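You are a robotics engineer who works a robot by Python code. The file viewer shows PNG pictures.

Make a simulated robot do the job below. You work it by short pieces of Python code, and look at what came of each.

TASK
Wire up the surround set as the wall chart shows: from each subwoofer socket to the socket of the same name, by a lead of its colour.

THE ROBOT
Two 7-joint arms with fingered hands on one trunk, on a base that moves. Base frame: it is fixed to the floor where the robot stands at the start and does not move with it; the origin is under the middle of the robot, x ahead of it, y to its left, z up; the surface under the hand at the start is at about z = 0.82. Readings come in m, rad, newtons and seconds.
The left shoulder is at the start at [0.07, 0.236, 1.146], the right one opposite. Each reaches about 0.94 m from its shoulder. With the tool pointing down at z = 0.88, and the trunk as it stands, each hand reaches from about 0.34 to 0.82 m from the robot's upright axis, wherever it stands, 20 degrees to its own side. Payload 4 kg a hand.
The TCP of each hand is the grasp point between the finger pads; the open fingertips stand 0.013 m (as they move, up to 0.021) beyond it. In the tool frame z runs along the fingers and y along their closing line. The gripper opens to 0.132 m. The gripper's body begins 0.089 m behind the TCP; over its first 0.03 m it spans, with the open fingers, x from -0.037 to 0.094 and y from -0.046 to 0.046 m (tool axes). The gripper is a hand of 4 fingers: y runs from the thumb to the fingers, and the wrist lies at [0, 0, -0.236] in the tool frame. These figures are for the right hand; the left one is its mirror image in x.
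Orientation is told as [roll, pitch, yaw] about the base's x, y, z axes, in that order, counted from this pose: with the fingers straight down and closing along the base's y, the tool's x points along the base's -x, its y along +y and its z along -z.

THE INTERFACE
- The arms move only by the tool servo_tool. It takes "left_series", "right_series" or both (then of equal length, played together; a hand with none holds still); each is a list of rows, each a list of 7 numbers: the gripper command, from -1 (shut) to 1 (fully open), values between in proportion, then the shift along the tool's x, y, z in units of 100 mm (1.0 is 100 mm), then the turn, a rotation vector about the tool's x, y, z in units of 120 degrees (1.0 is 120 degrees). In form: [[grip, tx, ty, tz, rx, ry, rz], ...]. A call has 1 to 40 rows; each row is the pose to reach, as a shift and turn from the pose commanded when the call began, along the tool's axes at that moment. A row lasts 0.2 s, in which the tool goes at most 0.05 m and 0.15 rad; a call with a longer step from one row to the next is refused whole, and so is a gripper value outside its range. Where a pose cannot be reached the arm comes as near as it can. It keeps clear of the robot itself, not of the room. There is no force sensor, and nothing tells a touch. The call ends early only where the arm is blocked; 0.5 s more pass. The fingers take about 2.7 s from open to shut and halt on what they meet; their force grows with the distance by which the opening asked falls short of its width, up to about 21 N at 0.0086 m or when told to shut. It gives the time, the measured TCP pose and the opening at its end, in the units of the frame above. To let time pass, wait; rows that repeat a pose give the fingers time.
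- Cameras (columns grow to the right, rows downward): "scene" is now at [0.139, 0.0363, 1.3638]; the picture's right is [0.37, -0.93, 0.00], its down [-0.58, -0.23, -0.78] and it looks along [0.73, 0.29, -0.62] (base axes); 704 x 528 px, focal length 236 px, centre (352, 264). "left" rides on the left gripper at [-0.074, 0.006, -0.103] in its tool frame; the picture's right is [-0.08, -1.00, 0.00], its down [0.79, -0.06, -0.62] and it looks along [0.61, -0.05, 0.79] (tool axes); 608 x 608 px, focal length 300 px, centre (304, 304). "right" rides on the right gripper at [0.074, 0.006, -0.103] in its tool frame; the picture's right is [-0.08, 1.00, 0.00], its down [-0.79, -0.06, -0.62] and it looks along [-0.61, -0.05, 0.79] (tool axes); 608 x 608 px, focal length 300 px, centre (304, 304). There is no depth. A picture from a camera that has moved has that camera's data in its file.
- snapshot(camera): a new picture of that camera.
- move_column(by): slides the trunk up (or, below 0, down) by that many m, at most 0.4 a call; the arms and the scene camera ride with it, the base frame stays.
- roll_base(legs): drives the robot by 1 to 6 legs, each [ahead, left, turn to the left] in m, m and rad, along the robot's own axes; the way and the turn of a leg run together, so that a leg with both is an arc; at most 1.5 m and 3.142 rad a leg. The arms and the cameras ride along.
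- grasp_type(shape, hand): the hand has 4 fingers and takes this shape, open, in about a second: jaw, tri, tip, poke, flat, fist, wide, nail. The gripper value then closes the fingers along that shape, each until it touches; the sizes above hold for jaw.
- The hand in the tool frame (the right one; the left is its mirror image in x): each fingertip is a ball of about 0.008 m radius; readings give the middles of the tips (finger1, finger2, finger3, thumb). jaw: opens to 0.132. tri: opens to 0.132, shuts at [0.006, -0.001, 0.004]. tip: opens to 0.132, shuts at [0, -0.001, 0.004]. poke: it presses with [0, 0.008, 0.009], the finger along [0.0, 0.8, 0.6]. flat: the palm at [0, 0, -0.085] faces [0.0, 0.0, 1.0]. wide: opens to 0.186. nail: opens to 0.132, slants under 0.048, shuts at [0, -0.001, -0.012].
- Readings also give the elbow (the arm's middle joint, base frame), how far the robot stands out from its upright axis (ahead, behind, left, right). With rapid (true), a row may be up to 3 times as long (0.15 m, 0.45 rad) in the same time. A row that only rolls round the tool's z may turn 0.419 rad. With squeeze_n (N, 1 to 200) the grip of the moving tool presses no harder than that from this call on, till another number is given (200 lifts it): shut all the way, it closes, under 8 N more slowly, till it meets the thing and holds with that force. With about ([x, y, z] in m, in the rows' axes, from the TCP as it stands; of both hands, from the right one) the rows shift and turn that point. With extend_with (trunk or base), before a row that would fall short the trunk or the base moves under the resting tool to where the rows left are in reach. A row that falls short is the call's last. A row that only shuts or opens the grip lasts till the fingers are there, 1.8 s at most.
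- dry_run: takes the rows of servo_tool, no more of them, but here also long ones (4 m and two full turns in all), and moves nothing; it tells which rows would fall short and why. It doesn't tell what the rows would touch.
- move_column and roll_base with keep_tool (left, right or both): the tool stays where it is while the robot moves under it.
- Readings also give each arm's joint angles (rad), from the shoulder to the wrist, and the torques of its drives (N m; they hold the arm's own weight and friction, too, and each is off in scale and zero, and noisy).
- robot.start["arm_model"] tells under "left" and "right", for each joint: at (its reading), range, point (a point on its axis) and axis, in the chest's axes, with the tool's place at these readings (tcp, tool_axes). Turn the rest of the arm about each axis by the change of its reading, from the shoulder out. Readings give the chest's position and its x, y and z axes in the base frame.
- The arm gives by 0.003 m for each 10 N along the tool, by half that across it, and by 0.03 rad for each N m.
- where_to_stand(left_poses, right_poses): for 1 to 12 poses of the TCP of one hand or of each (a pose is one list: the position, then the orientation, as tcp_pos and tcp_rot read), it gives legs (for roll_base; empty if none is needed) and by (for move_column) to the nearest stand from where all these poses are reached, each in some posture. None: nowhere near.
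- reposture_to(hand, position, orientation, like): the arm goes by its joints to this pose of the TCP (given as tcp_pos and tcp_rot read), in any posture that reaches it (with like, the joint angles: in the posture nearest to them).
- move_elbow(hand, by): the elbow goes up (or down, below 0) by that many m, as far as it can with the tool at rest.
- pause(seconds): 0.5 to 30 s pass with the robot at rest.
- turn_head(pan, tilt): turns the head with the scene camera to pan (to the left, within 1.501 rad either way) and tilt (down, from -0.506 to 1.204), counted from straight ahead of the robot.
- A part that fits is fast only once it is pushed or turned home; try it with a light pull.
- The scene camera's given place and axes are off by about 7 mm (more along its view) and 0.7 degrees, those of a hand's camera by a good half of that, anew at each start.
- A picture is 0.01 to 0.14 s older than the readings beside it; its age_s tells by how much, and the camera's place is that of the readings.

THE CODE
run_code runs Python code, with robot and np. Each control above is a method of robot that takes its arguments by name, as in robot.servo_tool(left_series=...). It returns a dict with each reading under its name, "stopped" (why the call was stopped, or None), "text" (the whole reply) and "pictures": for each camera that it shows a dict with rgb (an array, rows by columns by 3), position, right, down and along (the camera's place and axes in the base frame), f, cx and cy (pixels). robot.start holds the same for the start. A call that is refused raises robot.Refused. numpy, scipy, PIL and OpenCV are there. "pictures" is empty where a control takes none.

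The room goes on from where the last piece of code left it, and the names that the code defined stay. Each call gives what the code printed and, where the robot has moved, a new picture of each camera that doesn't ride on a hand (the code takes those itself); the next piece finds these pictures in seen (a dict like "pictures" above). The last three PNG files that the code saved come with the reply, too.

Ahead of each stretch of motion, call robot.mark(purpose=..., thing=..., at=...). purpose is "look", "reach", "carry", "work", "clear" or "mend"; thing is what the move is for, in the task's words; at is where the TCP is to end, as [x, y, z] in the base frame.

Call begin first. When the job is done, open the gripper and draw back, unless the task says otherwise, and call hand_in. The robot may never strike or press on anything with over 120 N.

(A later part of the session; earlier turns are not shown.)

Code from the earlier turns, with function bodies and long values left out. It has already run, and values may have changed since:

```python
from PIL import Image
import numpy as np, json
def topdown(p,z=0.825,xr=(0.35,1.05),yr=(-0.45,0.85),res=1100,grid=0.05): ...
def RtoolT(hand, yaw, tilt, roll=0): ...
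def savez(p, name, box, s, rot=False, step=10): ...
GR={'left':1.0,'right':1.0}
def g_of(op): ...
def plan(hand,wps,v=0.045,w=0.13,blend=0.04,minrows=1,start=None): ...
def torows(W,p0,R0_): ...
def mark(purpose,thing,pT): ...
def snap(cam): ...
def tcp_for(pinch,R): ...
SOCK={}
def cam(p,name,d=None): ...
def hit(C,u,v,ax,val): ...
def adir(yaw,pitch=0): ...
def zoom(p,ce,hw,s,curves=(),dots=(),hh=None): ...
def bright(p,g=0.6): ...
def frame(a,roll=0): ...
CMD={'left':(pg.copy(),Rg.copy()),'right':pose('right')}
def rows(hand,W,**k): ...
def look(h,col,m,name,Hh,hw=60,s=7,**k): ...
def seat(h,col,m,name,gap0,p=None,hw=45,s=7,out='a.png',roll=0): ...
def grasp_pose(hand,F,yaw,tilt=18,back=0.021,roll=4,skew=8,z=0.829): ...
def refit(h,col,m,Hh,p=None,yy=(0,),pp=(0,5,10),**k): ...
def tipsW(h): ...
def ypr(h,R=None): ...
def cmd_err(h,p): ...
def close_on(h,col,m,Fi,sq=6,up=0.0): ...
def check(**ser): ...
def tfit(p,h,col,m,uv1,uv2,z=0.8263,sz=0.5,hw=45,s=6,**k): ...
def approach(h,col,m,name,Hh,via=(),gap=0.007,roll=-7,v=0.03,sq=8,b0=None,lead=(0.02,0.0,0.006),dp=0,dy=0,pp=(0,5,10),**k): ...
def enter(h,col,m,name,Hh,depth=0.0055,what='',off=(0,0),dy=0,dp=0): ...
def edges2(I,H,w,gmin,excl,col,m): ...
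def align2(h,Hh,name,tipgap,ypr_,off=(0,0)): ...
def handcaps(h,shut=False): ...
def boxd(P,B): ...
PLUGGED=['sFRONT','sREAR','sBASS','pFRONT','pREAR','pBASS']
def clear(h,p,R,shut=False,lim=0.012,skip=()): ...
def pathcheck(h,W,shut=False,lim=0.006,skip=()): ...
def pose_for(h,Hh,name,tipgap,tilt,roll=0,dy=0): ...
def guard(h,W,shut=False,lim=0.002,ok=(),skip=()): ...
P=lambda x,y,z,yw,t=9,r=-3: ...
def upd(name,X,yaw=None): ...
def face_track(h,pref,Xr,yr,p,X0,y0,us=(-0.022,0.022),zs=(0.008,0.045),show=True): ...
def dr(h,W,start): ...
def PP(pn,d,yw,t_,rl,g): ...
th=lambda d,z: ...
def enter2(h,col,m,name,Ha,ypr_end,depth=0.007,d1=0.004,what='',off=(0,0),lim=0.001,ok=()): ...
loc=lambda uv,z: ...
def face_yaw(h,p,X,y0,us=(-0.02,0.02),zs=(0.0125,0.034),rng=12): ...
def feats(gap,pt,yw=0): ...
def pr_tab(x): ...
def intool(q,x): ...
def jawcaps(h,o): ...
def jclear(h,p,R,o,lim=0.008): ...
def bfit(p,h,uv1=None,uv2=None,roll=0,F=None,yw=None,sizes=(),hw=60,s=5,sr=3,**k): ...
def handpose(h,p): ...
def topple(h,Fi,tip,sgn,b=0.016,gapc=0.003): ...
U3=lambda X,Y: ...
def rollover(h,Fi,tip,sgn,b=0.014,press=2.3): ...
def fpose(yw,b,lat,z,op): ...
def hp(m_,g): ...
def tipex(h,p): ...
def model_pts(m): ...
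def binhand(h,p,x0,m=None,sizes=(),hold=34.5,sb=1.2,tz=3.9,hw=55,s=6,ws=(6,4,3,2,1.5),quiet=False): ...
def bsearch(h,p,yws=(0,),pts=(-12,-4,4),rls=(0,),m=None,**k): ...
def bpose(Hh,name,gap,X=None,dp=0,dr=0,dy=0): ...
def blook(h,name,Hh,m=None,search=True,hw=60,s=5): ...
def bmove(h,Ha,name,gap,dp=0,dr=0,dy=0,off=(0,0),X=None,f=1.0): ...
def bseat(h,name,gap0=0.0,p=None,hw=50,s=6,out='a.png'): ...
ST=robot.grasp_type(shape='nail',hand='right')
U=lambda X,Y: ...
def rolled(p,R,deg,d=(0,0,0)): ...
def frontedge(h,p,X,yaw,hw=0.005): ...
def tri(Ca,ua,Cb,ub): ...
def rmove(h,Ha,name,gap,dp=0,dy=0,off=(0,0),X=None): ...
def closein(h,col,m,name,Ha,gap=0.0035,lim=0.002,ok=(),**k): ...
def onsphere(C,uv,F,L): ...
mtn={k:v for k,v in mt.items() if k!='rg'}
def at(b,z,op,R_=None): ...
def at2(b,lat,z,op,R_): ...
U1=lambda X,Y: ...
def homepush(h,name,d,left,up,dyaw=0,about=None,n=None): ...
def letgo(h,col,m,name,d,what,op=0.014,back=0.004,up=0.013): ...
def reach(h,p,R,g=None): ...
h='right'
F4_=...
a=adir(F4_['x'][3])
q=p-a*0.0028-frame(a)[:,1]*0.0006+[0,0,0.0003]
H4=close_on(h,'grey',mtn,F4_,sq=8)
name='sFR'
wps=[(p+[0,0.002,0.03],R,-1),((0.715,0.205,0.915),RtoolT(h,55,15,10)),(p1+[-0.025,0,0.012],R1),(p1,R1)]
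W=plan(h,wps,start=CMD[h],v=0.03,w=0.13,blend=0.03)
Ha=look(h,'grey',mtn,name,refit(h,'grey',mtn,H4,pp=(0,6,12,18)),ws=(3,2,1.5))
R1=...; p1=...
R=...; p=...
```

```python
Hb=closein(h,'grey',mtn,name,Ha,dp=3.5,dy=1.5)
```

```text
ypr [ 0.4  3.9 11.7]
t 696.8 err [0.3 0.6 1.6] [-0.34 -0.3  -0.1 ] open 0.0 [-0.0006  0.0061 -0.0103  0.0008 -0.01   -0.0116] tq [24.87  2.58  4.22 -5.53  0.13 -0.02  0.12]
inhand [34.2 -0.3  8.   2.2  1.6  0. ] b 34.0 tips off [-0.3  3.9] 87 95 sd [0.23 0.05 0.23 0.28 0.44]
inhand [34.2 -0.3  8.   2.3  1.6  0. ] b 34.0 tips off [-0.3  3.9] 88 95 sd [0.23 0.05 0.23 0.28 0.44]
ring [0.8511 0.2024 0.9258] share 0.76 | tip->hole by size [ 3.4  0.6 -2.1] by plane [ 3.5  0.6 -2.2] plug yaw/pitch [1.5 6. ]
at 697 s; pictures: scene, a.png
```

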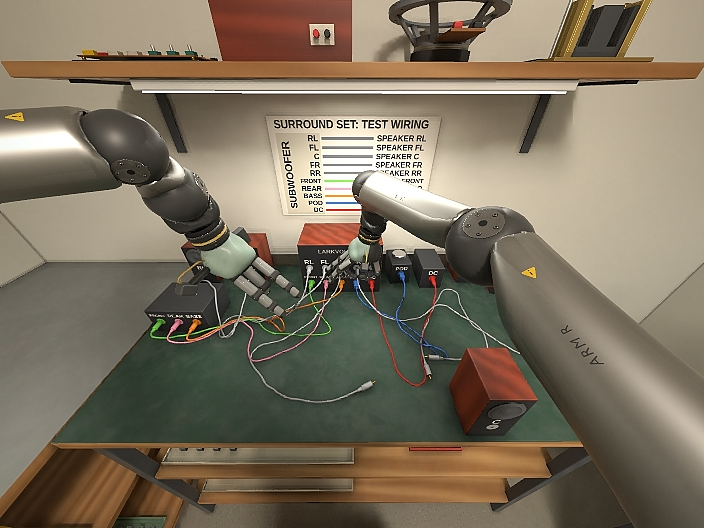

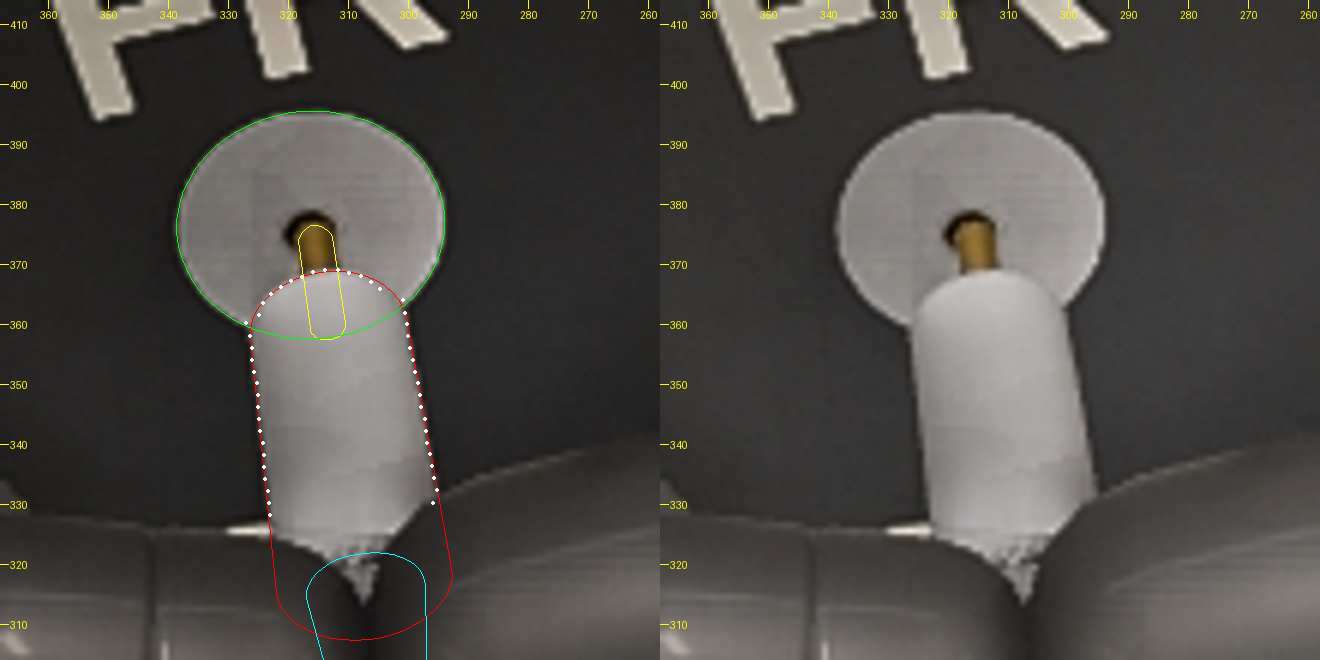

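```python
Hc=enter2(h,'grey',mtn,name,Hb,(2.5,6,12),depth=0.007,d1=0.0035,what='grey plug into subwoofer FR')
S_=seat(h,'grey',mtn,name,0.004,p=Hc['pic'],out='b.png');print(cmd_err(h,Hc['pic'])*1000)
```

```text
t 698.7 err [-2.1  1.2 -1.1] [-0.23  0.14 -0.08] open 0.0 [-0.0006  0.0061 -0.0103  0.0008 -0.01   -0.0116] tq [28.34  3.74  4.35 -7.36  1.31 -0.8   0.01]
  force [5.3 0.3 3.1]
inhand [33.9 -2.4  5.3 -1.2 -2.9 -0. ] b 34.2 tips off [-0.3  3.9] 73 83 sd [0.23 0.06 0.23 0.35 0.41]
inhand [33.9 -2.4  5.3 -1.2 -2.9 -0.1] b 34.2 tips off [-0.3  3.9] 74 83 sd [0.23 0.06 0.23 0.35 0.4 ]
ring [0.8508 0.2017 0.9264] share 0.76 | tip->hole by size [-4.5 -0.1  0. ] by plane [-4.1 -0.1 -0.3] plug yaw/pitch [0.6 2.5]
gap 7.3 mm yaw/pitch [0.7 0.5] 75 81 ring moved [-0.4 -1.2  1.2] share 0.75 tips [-41.2  -1.5   2.1]
[ 3.48   -0.4361  0.515 ]
at 699 s; pictures: scene, a.png, b.png
```

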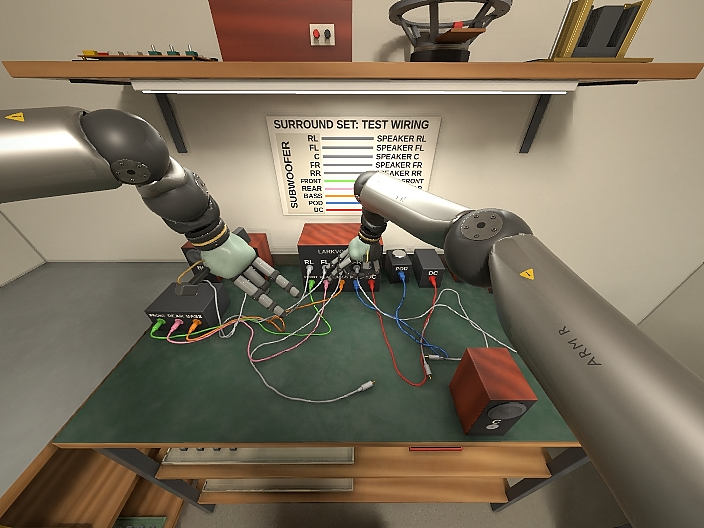

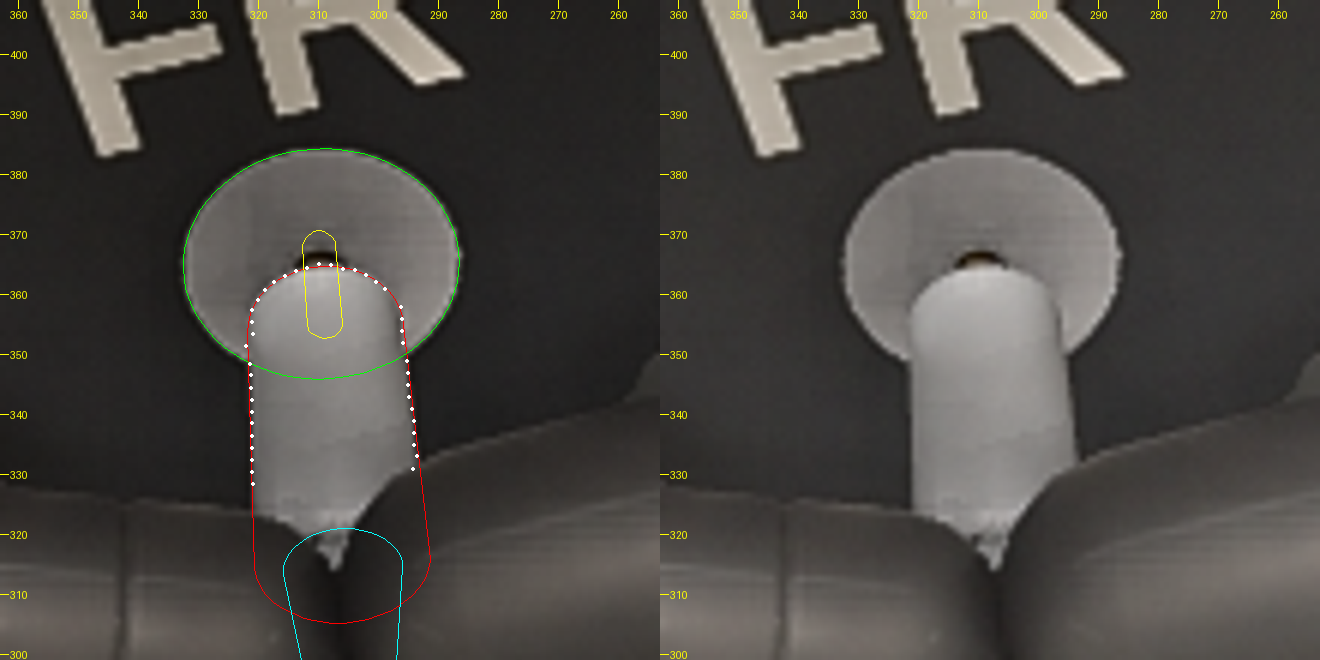

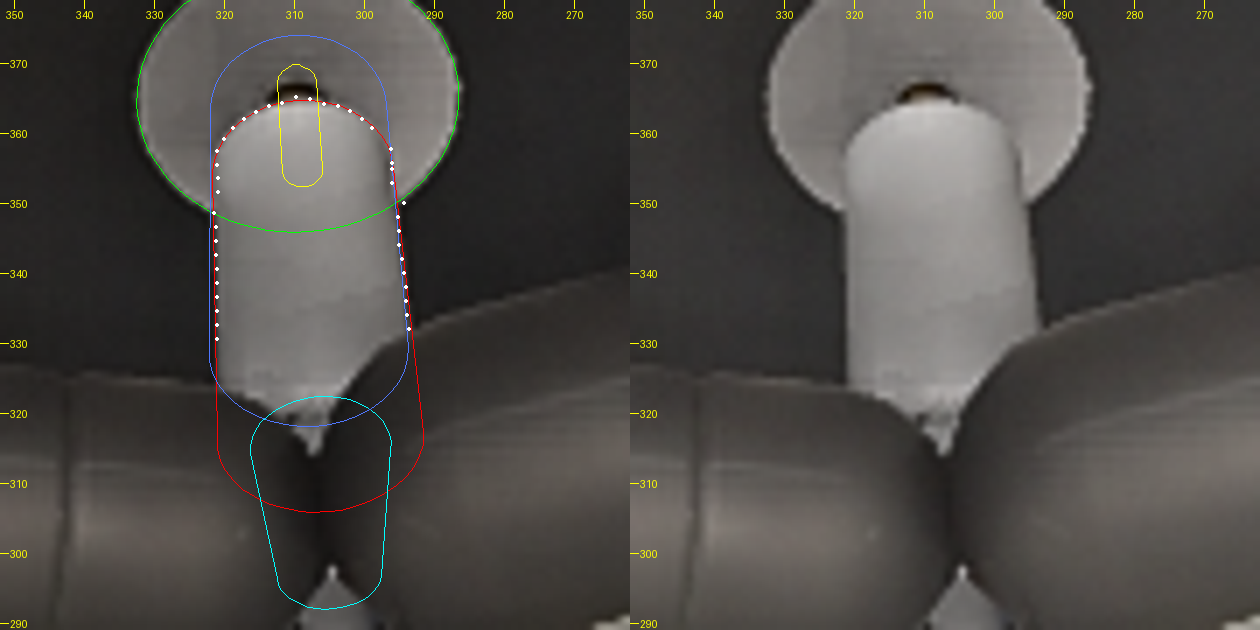

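```python
mark('work','grey plug into subwoofer FR',CMD[h][0]+[0.011,0,0.002])
homepush(h,name,11,0.7,2.2)
S_=seat(h,'grey',mtn,name,0.001);print(cmd_err(h,S_['pic'])*1000)
```

```text
t 700.6 err [-6.8  1.9 -0.9] [-0.19  0.6  -0.07] open 0.0 [-0.0006  0.0061 -0.0103  0.0008 -0.01   -0.0116] tq [ 30.5    4.87   1.52 -12.35   3.35  -2.63   0.01]
  force [17.5  1.   4.2]
gap 0.2 mm yaw/pitch [-2.5 -0. ] 52 71 ring moved [-0.9 -1.   0.8] share 0.75 tips [-34.8  -0.2   4.1]
[ 8.1252 -1.3322  1.5028]
at 701 s; pictures: scene, a.png
```

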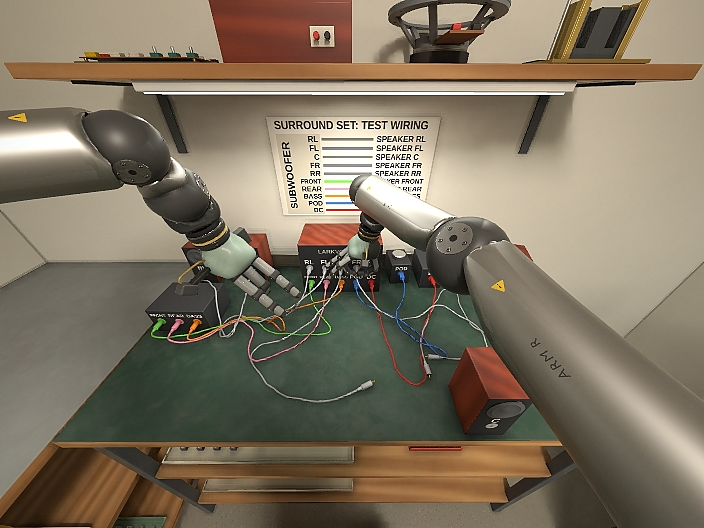

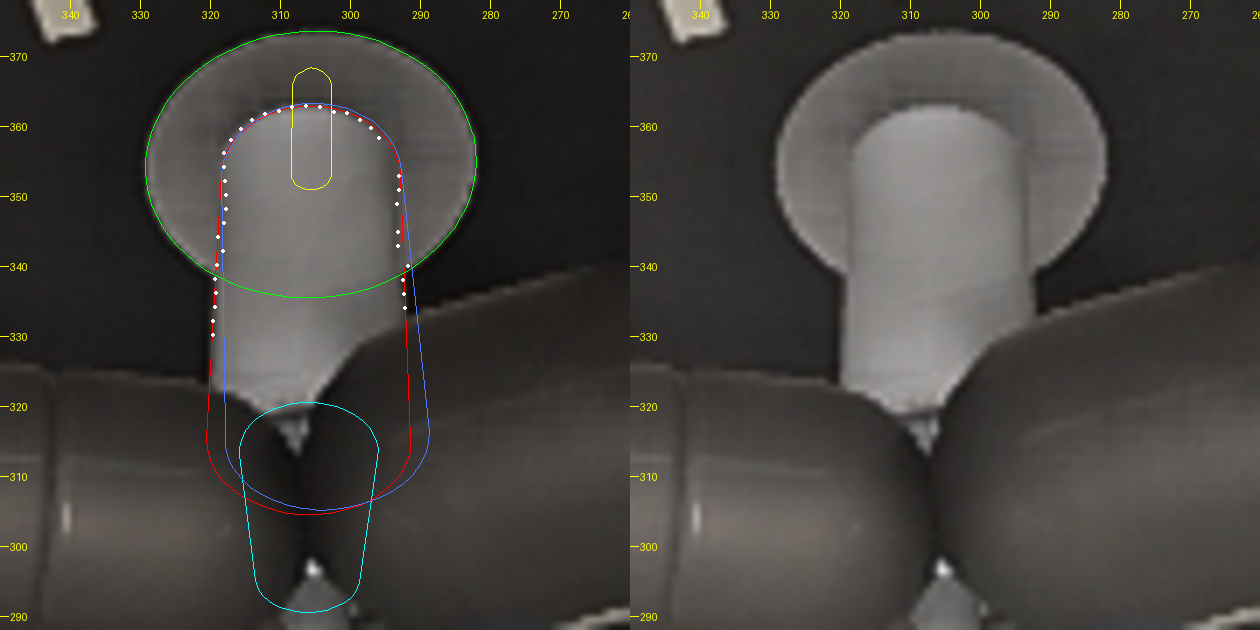

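```python
homepush(h,name,1.6,-1.2,0,n=1)
S_=seat(h,'grey',mtn,name,0.0);print(cmd_err(h,S_['pic'])*1000)
```

```text
t 701.3 err [-8.2  2.8 -0.9] [-0.19  0.6  -0.07] open 0.0 [-0.0006  0.0061 -0.0103  0.0008 -0.01   -0.0116] tq [ 31.41   6.21   1.46 -13.33   3.6   -3.42  -0.04]
  force [20.8 -0.1  4.3]
gap 0.2 mm yaw/pitch [-2.7 -0.1] 47 64 ring moved [-0.7 -1.   0.6] share 0.75 tips [-34.6  -0.3   4.1]
[ 9.523  -2.3952  1.4492]
at 701 s; pictures: scene, a.png
```

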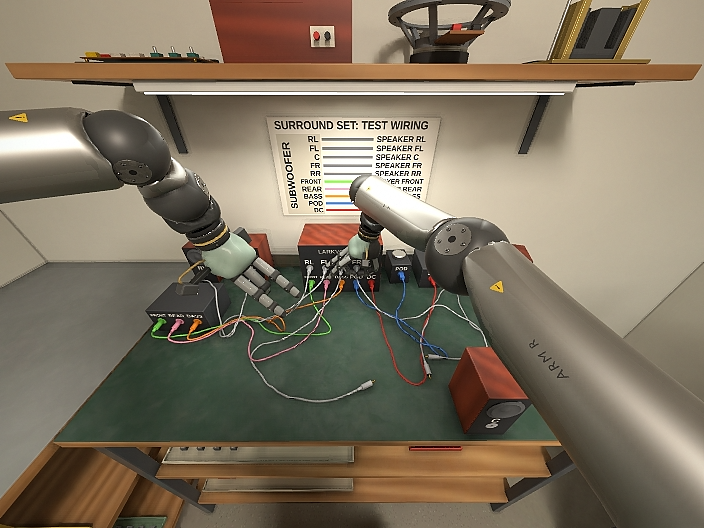

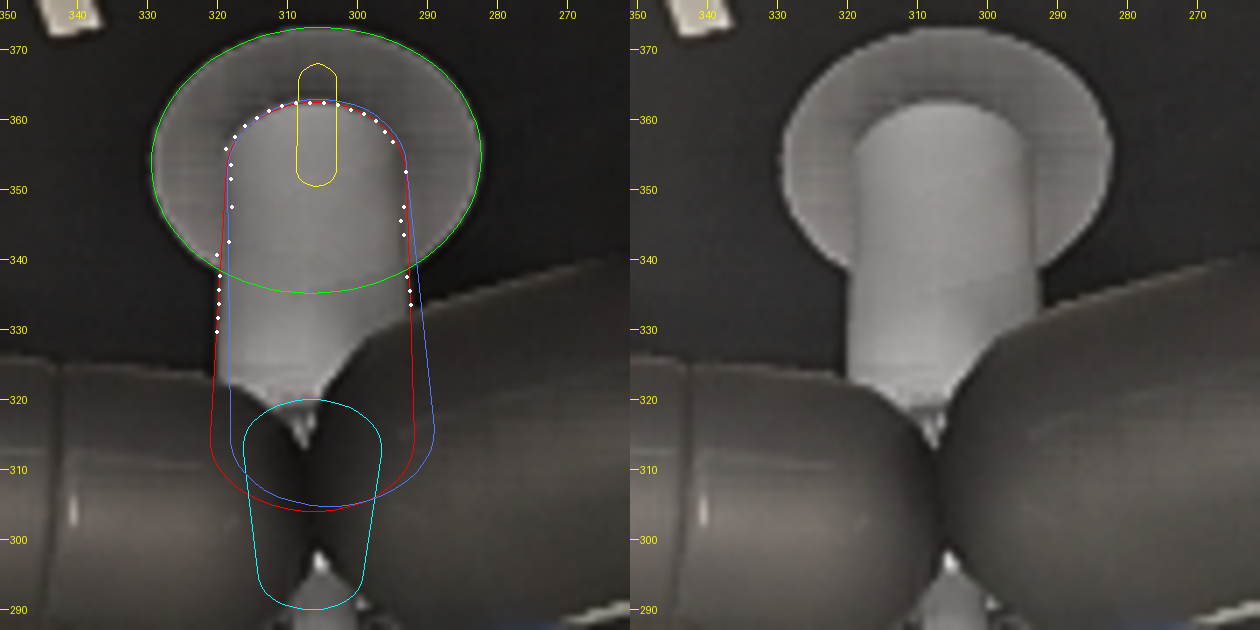

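```python
S2=letgo(h,'grey',mtn,name,(-10.2,1.2,-0.6),'subwoofer FR')
```

```text
t 702.2 err [ 1.8 -0.1  0.7] [-0.23 -0.03 -0.08] open 0.0 [-0.0006  0.0061 -0.0103  0.0008 -0.01   -0.0116] tq [25.97  1.68  4.7  -5.09 -0.55  1.    0.06]
  pull [-5.4 -0.2  3.9]
t 703.7 err [-1.6  0.1  0.5] [-0.23 -0.03 -0.08] open 0.0152 [-0.0006  0.015  -0.0114  0.0004 -0.0172 -0.0121] tq [24.69  2.58  3.67 -6.8   0.24  0.12  0.01]
gap 0.0 mm yaw/pitch [-0.2 -0. ] 80 108 ring moved [ 0.4 -1.5 -0. ] share 0.74 tips [-41.   -0.6  18.8]
at 704 s; pictures: scene, b.png
```

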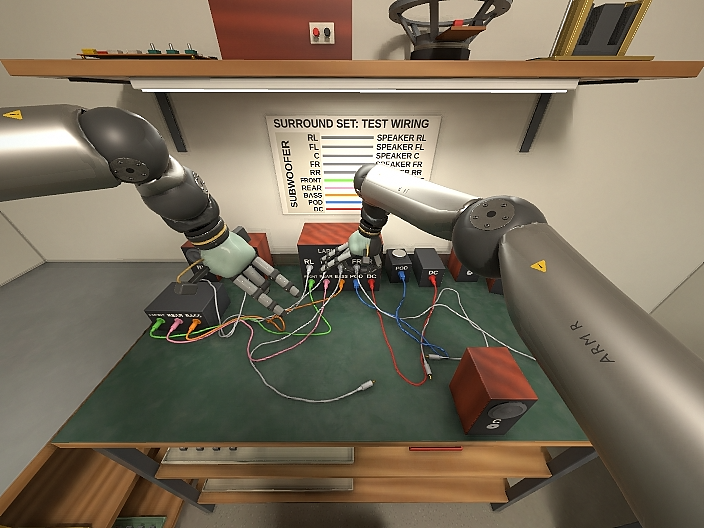

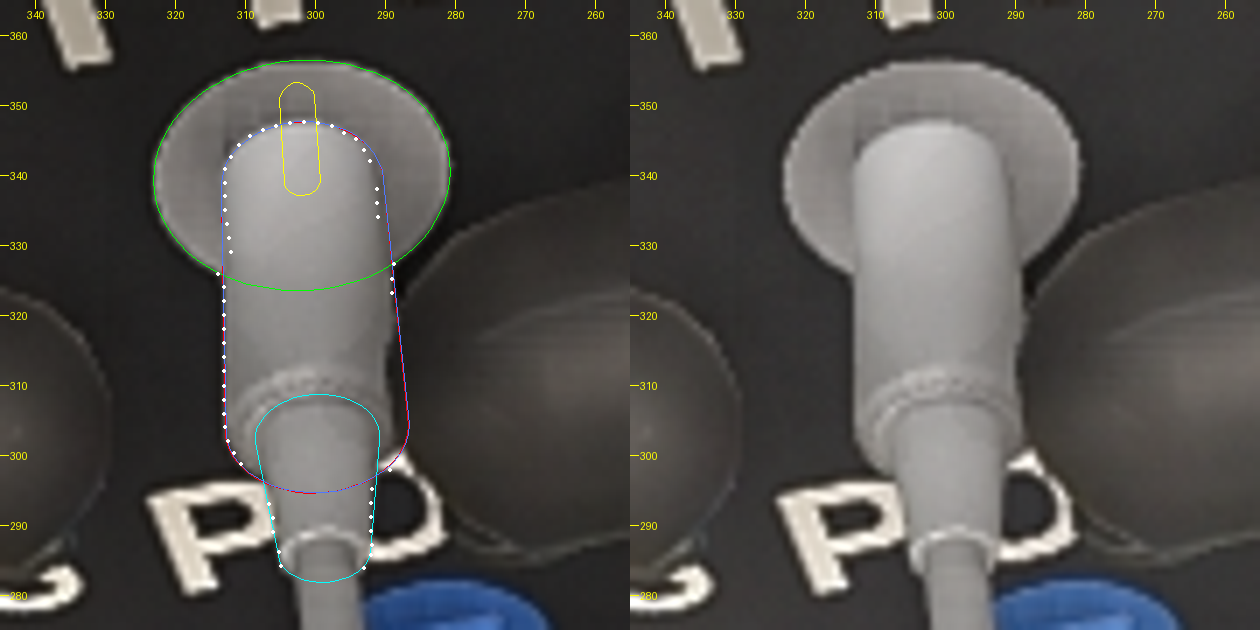

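```python
PLUGGED.append('sFR')
ps=snap('scene');savez(ps,'a.png',(370,290,490,400),9)
pl=snap('left');Image.fromarray(bright(pl,0.8)['rgb']).rotate(180).resize((1216,1216),Image.BICUBIC).save('b.png')
topdown(ps,xr=(0.38,1.03),yr=(-0.42,0.5),res=1400).save('c.png')
```

```text
at 704 s; pictures: a.png, b.png, c.png
```

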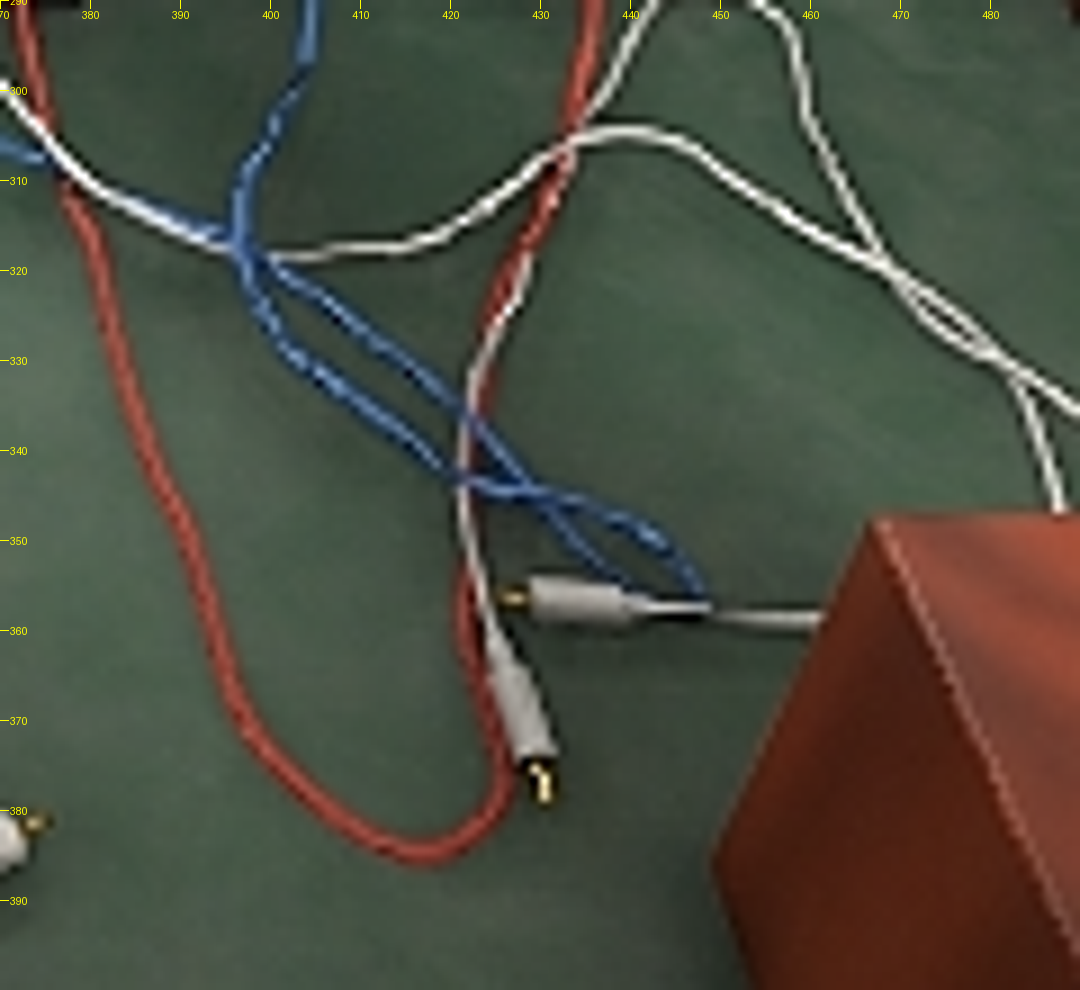

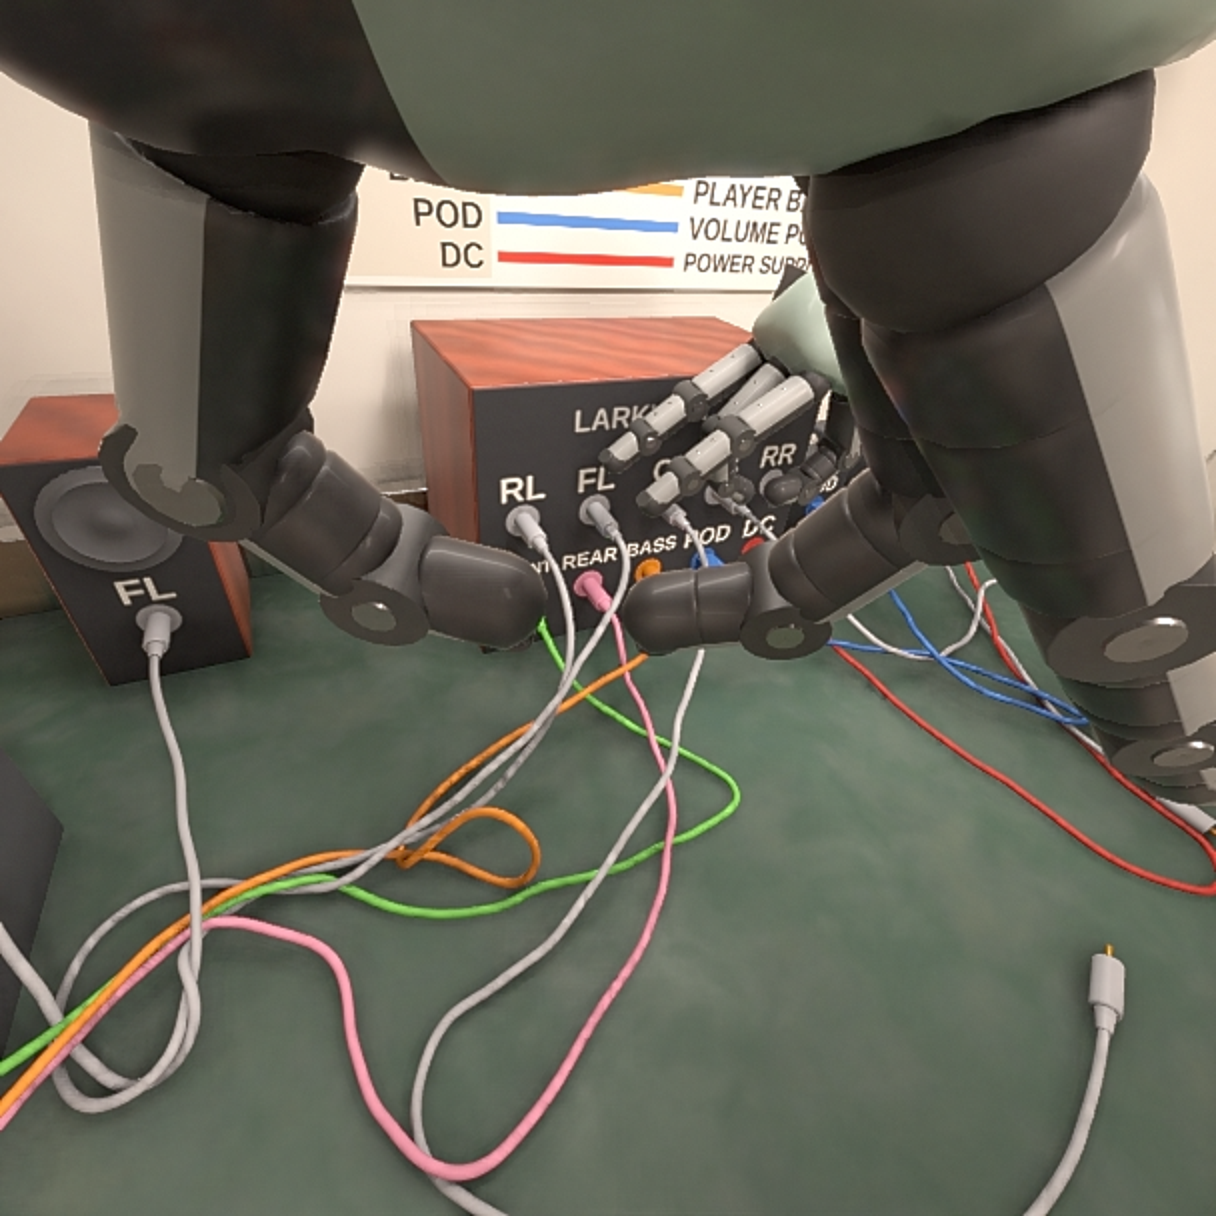

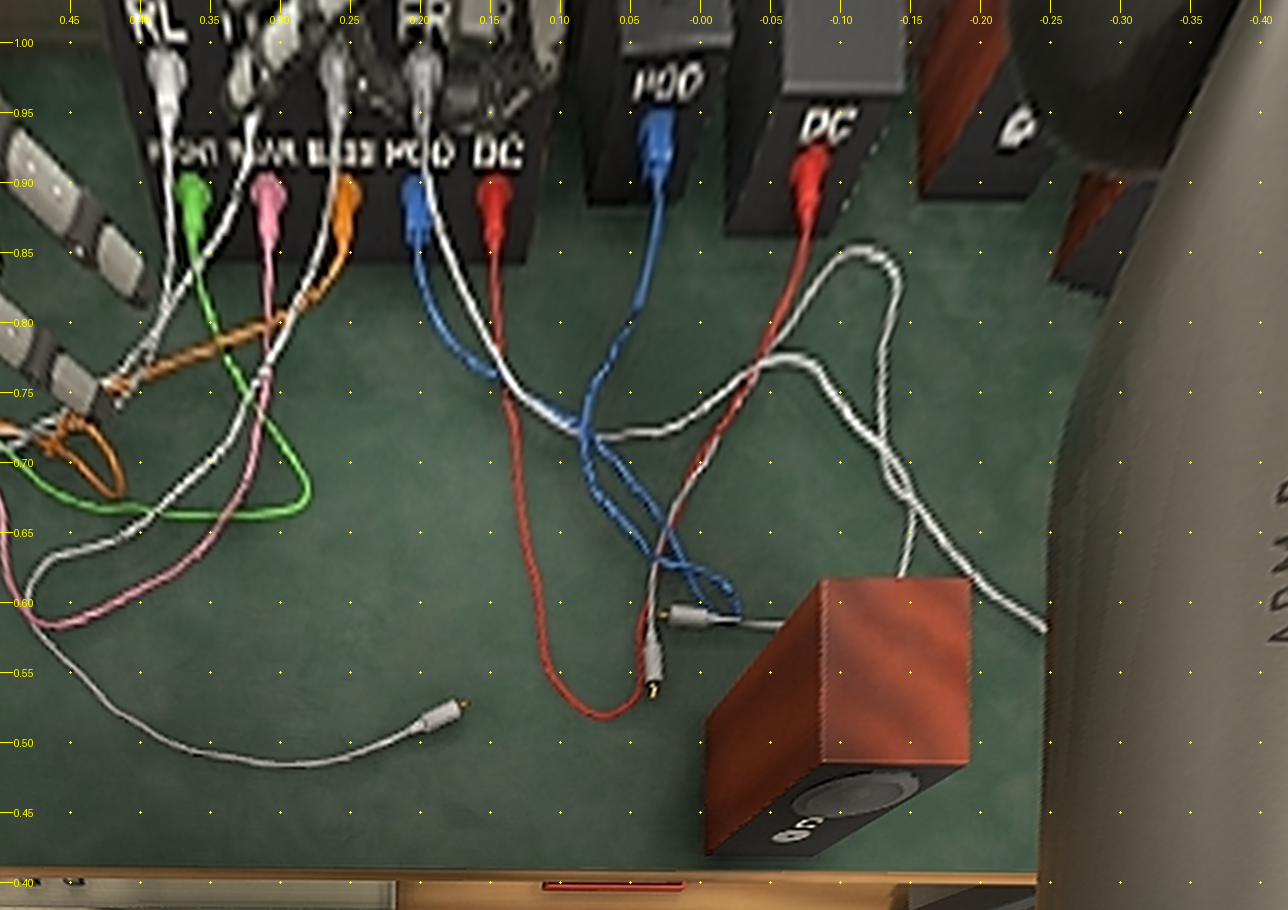

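```python
Cs_=cam(ps,'scene');F5=hit(Cs_,429.3,374.3,2,0.8265);print(F5,hit(Cs_,426,363,2,0.8265))
p,R=CMD[h]
pg,Rg=grasp_pose(h,F5,182,tilt=15,back=0.008,roll=5,skew=16,z=0.8345)
print(clear(h,pg,Rg,False,0.015),clear(h,pg+[0.003,-0.014,-0.004],Rg,False,0.015),clear(h,pg+[0.003,-0.014,-0.004],Rg,True,0.015))
wps=[(p+[-0.04,-0.005,0.03],RtoolT(h,5,10,10),g_of(0.018)),((0.70,0.12,0.98),RtoolT(h,65,12,6)),((0.65,0.075,0.96),RtoolT(h,140,14,5)),(pg+[0.02,0.01,0.07],Rg),(pg+[0,0,0.03],Rg)]
W=plan(h,wps,start=CMD[h],v=0.04,w=0.145,blend=0.03);print(len(W));guard(h,W,False,0.004);check(right_series=torows(W,*CMD[h]))
print([ (i,c) for i,w in enumerate(W) for c in clear(h,w[0],w[1],False,0.02) if 'Cs' in c])
```

```text
[0.5503 0.0322 0.8265] [0.5797 0.0326 0.8265]
[] ['thumb-table 2'] ['thumb-table 3', 'f2-table 3', 'front-table 1', 'rear-table -11']
27
Traceback (most recent call last):
  File "code395", line 6, in <module>
    W=plan(h,wps,start=CMD[h],v=0.04,w=0.145,blend=0.03);print(len(W));guard(h,W,False,0.004);check(right_series=torows(W,*CMD[h]))
                                                                                              ~~~~~^^^^^^^^^^^^^^^^^^^^^^^^^^^^^^^^
  File "code144", line 5, in check
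    if 'every row' not in t: raise Short(t.split('\n')[0][:400])
                             ^^^^^^^^^^^^^^^^^^^^^^^^^^^^^^^^^^^
Short: right hand would fall short: row 24, 25, 26, 27 (row 24: joint 5, 7 at its end (1 is at the shoulder); short by 0.004 m and 1.344 rad; another posture of the arm reaches the last pose; with extend_with the robot looks for a place from which the rows are in reach)
at 704 s; pictures: scene
```

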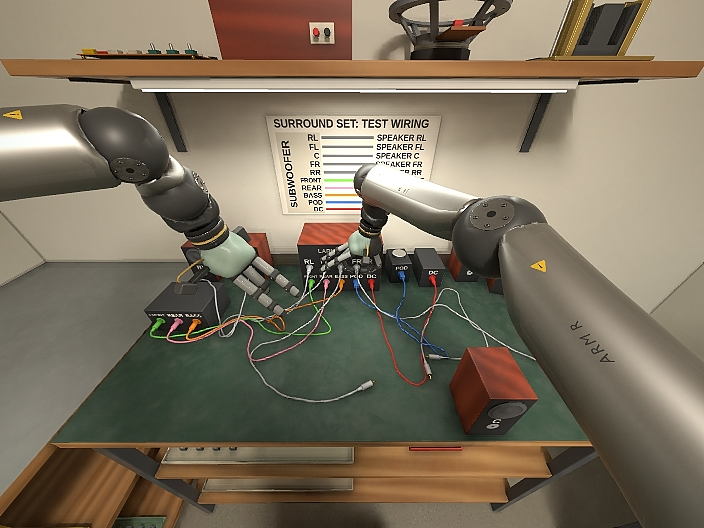

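```python
print(ST['right_joint angles'])
def tryp(yw,tl,rl,ret=False):
    pg,Rg=grasp_pose(h,F5,182,tilt=tl,back=0.008,roll=rl,skew=yw-182,z=0.8345)
    wps=[(p+[-0.04,-0.005,0.03],RtoolT(h,5,10,10),g_of(0.018)),((0.70,0.12,0.98),RtoolT(h,65,10,6)),((0.65,0.075,0.96),RtoolT(h,135,tl,5)),(pg+[0.02,0.01,0.07],Rg),(pg+[0,0,0.03],Rg)]
    W=plan(h,wps,start=CMD[h],v=0.04,w=0.145,blend=0.03)
    if ret: return W,pg,Rg
    t=robot.dry_run(right_series=torows(W+[(pg,Rg,-1),(pg+[0.003,-0.014,-0.004],Rg,-1)],*CMD[h]))['text'].split('\n')[0][:140]
    q=pg+[0.003,-0.014,-0.004];print(yw,tl,rl,t,clear(h,q,Rg,False,0.015),clear(h,q,Rg,True,0.015))
for a_ in [(190,15,6),(190,6,8),(195,6,8),(200,6,8),(195,0,8),(185,10,8)]: tryp(*a_)
```

```text
[1.862, -0.084, -2.142, 0.63, -1.176, 0.738, 0.808]
190 15 6 right hand would fall short: row 24, 25, 26, 27, 28 (row 24: joint 5, 7 at its end (1 is at the shoulder); short by 0.006 m and 1.379 rad; a ['thumb-table 2'] ['thumb-table 3', 'f2-table 4', 'front-Cs 14', 'front-table 2', 'rear-table -10']
190 6 8 right hand would fall short: row 24, 25, 26, 27, 28 (row 24: joint 5, 7 at its end (1 is at the shoulder); short by 0.006 m and 1.396 rad; a ['thumb-table 1', 'front-Cs 11', 'palm0-Cs 10'] ['thumb-table 2', 'f2-table 4', 'front-Cs 11', 'front-table 1', 'rear-table -4', 'palm0-Cs 10']
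195 6 8 right hand would fall short: row 24, 25, 26, 27, 28, 29 (row 24: joint 5, 7 at its end (1 is at the shoulder); short by 0.004 m and 1.414 ra ['thumb-table 1', 'front-Cs 13', 'palm0-Cs 11'] ['thumb-table 2', 'f2-table 4', 'front-Cs 13', 'front-table 1', 'rear-table -4', 'palm0-Cs 11']
200 6 8 right hand would fall short: row 25, 26, 27, 28, 29, 30 (row 25: joint 5, 7 at its end (1 is at the shoulder); short by 0.003 m and 1.344 ra ['thumb-table 1', 'palm0-Cs 12'] ['thumb-table 2', 'f2-table 4', 'front-table 1', 'rear-table -4', 'palm0-Cs 12']
195 0 8 right hand would fall short: row 24, 25, 26, 27, 28, 29 (row 24: joint 5, 7 at its end (1 is at the shoulder); short by 0.004 m and 1.396 ra ['thumb-table 1', 'front-Cs 5', 'palm0-Cs 1'] ['thumb-table 2', 'f2-table 4', 'front-Cs 5', 'front-table -1', 'rear-table -1', 'palm0-Cs 1']
185 10 8 right hand would fall short: row 24, 25, 26, 27, 28 (row 24: joint 5, 7 at its end (1 is at the shoulder); short by 0.007 m and 1.484 rad; a ['thumb-table 1', 'front-Cs 13'] ['thumb-table 2', 'f2-table 4', 'front-Cs 8', 'front-table 3', 'rear-table -5']
at 704 s; pictures: scene
```

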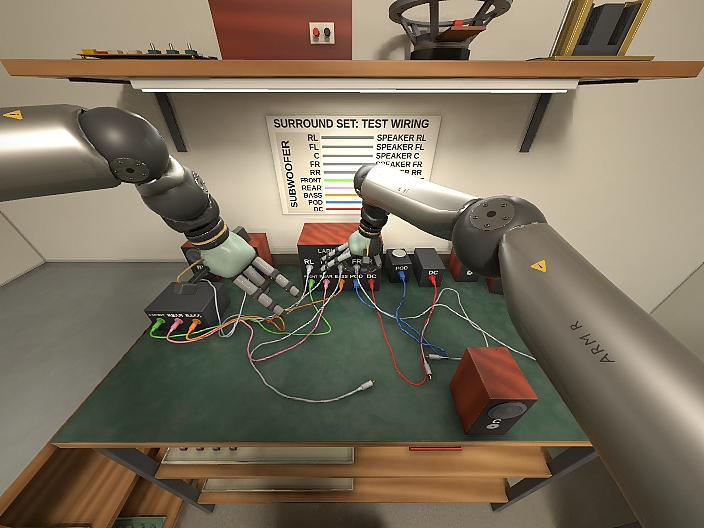

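```python
_torows0=torows
def torows(W,p,R):
    out=_torows0(W,p,R);prev=np.zeros(3)
    for r in out:
        v=np.array(r[4:7]);n=np.linalg.norm(v)
        if n>1e-6:
            alt=v*(1-3.0/n)
            if np.linalg.norm(alt-prev)<np.linalg.norm(v-prev): v=alt
        r[4:7]=[float(x) for x in v];prev=v
    return out
for a_ in [(190,10,8),(196,10,8),(202,10,8)]: tryp(*a_)
```

```text
190 10 8 every row is in reach ['thumb-table 1'] ['thumb-table 2', 'f2-table 4', 'front-table 3', 'rear-table -5']
196 10 8 every row is in reach ['thumb-table 1'] ['thumb-table 2', 'f2-table 4', 'front-table 3', 'rear-table -5']
202 10 8 every row is in reach ['thumb-table 1'] ['thumb-table 2', 'f2-table 4', 'front-table 3', 'rear-table -5']
at 704 s; pictures: scene
```

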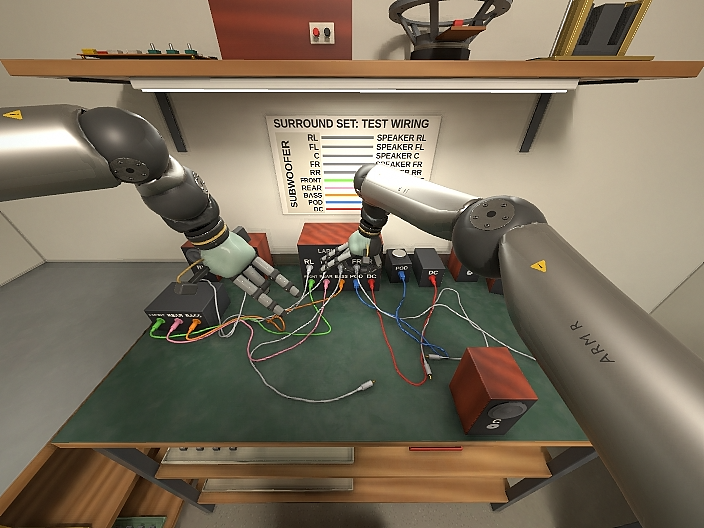

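```python
W,pg,Rg=tryp(192,11,7,True);guard(h,W,False,0.004);check(right_series=torows(W,*CMD[h]))
mark('reach','grey lead for RR',pg);rows(h,W);print(ST['stopped'],ST['right_joint angles'])
pr=snap(h);Image.fromarray(bright(pr,0.8)['rgb']).rotate(180).resize((1216,1216),Image.BICUBIC).save('a.png')
```

```text
t 710.2 err [-0.4  0.3 -0.5] [ 0.09 -0.02 -0.21] open 0.017 [-0.0005  0.0168 -0.0116 -0.0003 -0.0182 -0.0125] tq [18.91  0.35  6.1  -4.28 -0.53 -0.1   0.01]
None [2.108, 0.396, -2.295, 1.887, -1.155, 0.447, -2.011]
at 710 s; pictures: scene, a.png
```

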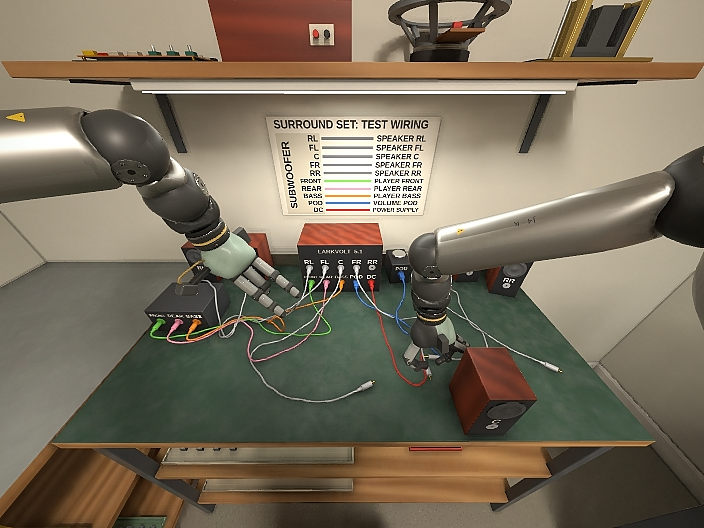

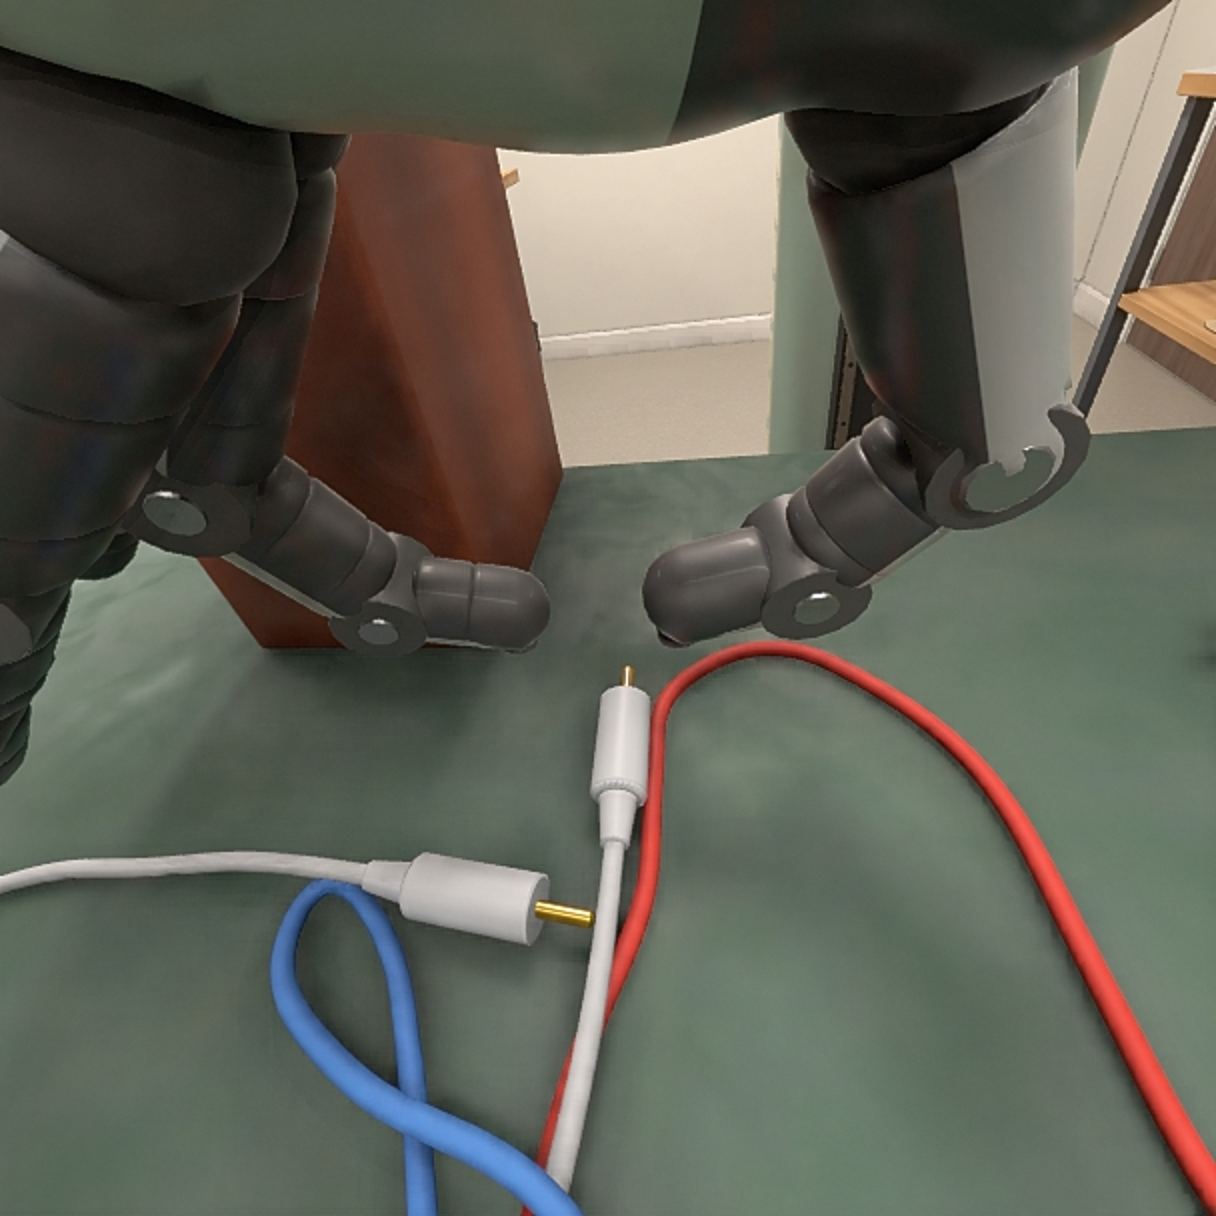

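```python
C=cam(pr,h);Fi=tfit(pr,h,'grey',mtn,U(627,705),U(618,790));Fi['im'].save('b.png')
Fb=tfit(pr,h,'grey',mtn,U(537,908),U(412,885))
print([hit(C,*U(*q),2,0.822)[:2].round(4).tolist() for q in [(690,678),(660,720),(655,780),(650,850)]],'C speaker rear edge',[hit(C,*U(*q),2,0.82)[:2].round(4).tolist() for q in [(265,648),(505,653)]])
yaw=Fi['x'][3];e=cmd_err(h,pr);L=frame(adir(yaw))[:,1]
pg,Rg=grasp_pose(h,Fi['F']+L*0.0005,yaw,tilt=11,back=0.010,roll=6,skew=192-yaw,z=0.8358);pg=pg+np.r_[e[:2],0]
q=pg+L*0.0135
W=plan(h,[(pg+[0,0,0.012],Rg),(pg,Rg)],start=CMD[h],v=0.009,blend=0.004)+[(pg+L*d,Rg,GR[h]) for d in (0.004,0.009,0.0135)]
guard(h,W,False,0.004);rows(h,W)
pr=snap(h);print(tipsW(h).round(4));zoom(bright(pr,0.8),(304,280),150,4).save('a.png')
```

```text
grey [ 550.2   30.8  825.9 -177.5    1.8   -0. ] 177 181
grey [600.1  19.8 826.   83.4   2.2  -0. ] 189 208
[[0.5396, 0.0458], [0.5531, 0.039], [0.5696, 0.039], [0.5856, 0.0392]] C speaker rear edge [[0.5264, -0.0877], [0.5287, -0.0074]]
t 712.3 err [-0.1  0.2 -0.8] [-0.15 -0.2  -0.13] open 0.017 [-0.0005  0.0168 -0.0116 -0.0003 -0.0182 -0.0125] tq [19.93  0.34  6.6  -3.45 -0.58 -0.02  0.01]
[[ 0.604  -0.0797  0.8431]
 [ 0.5641 -0.0011  0.8375]
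 [ 0.5608 -0.0883  0.8517]
 [ 0.5573  0.0331  0.8346]]
at 712 s; pictures: scene, b.png, a.png
```

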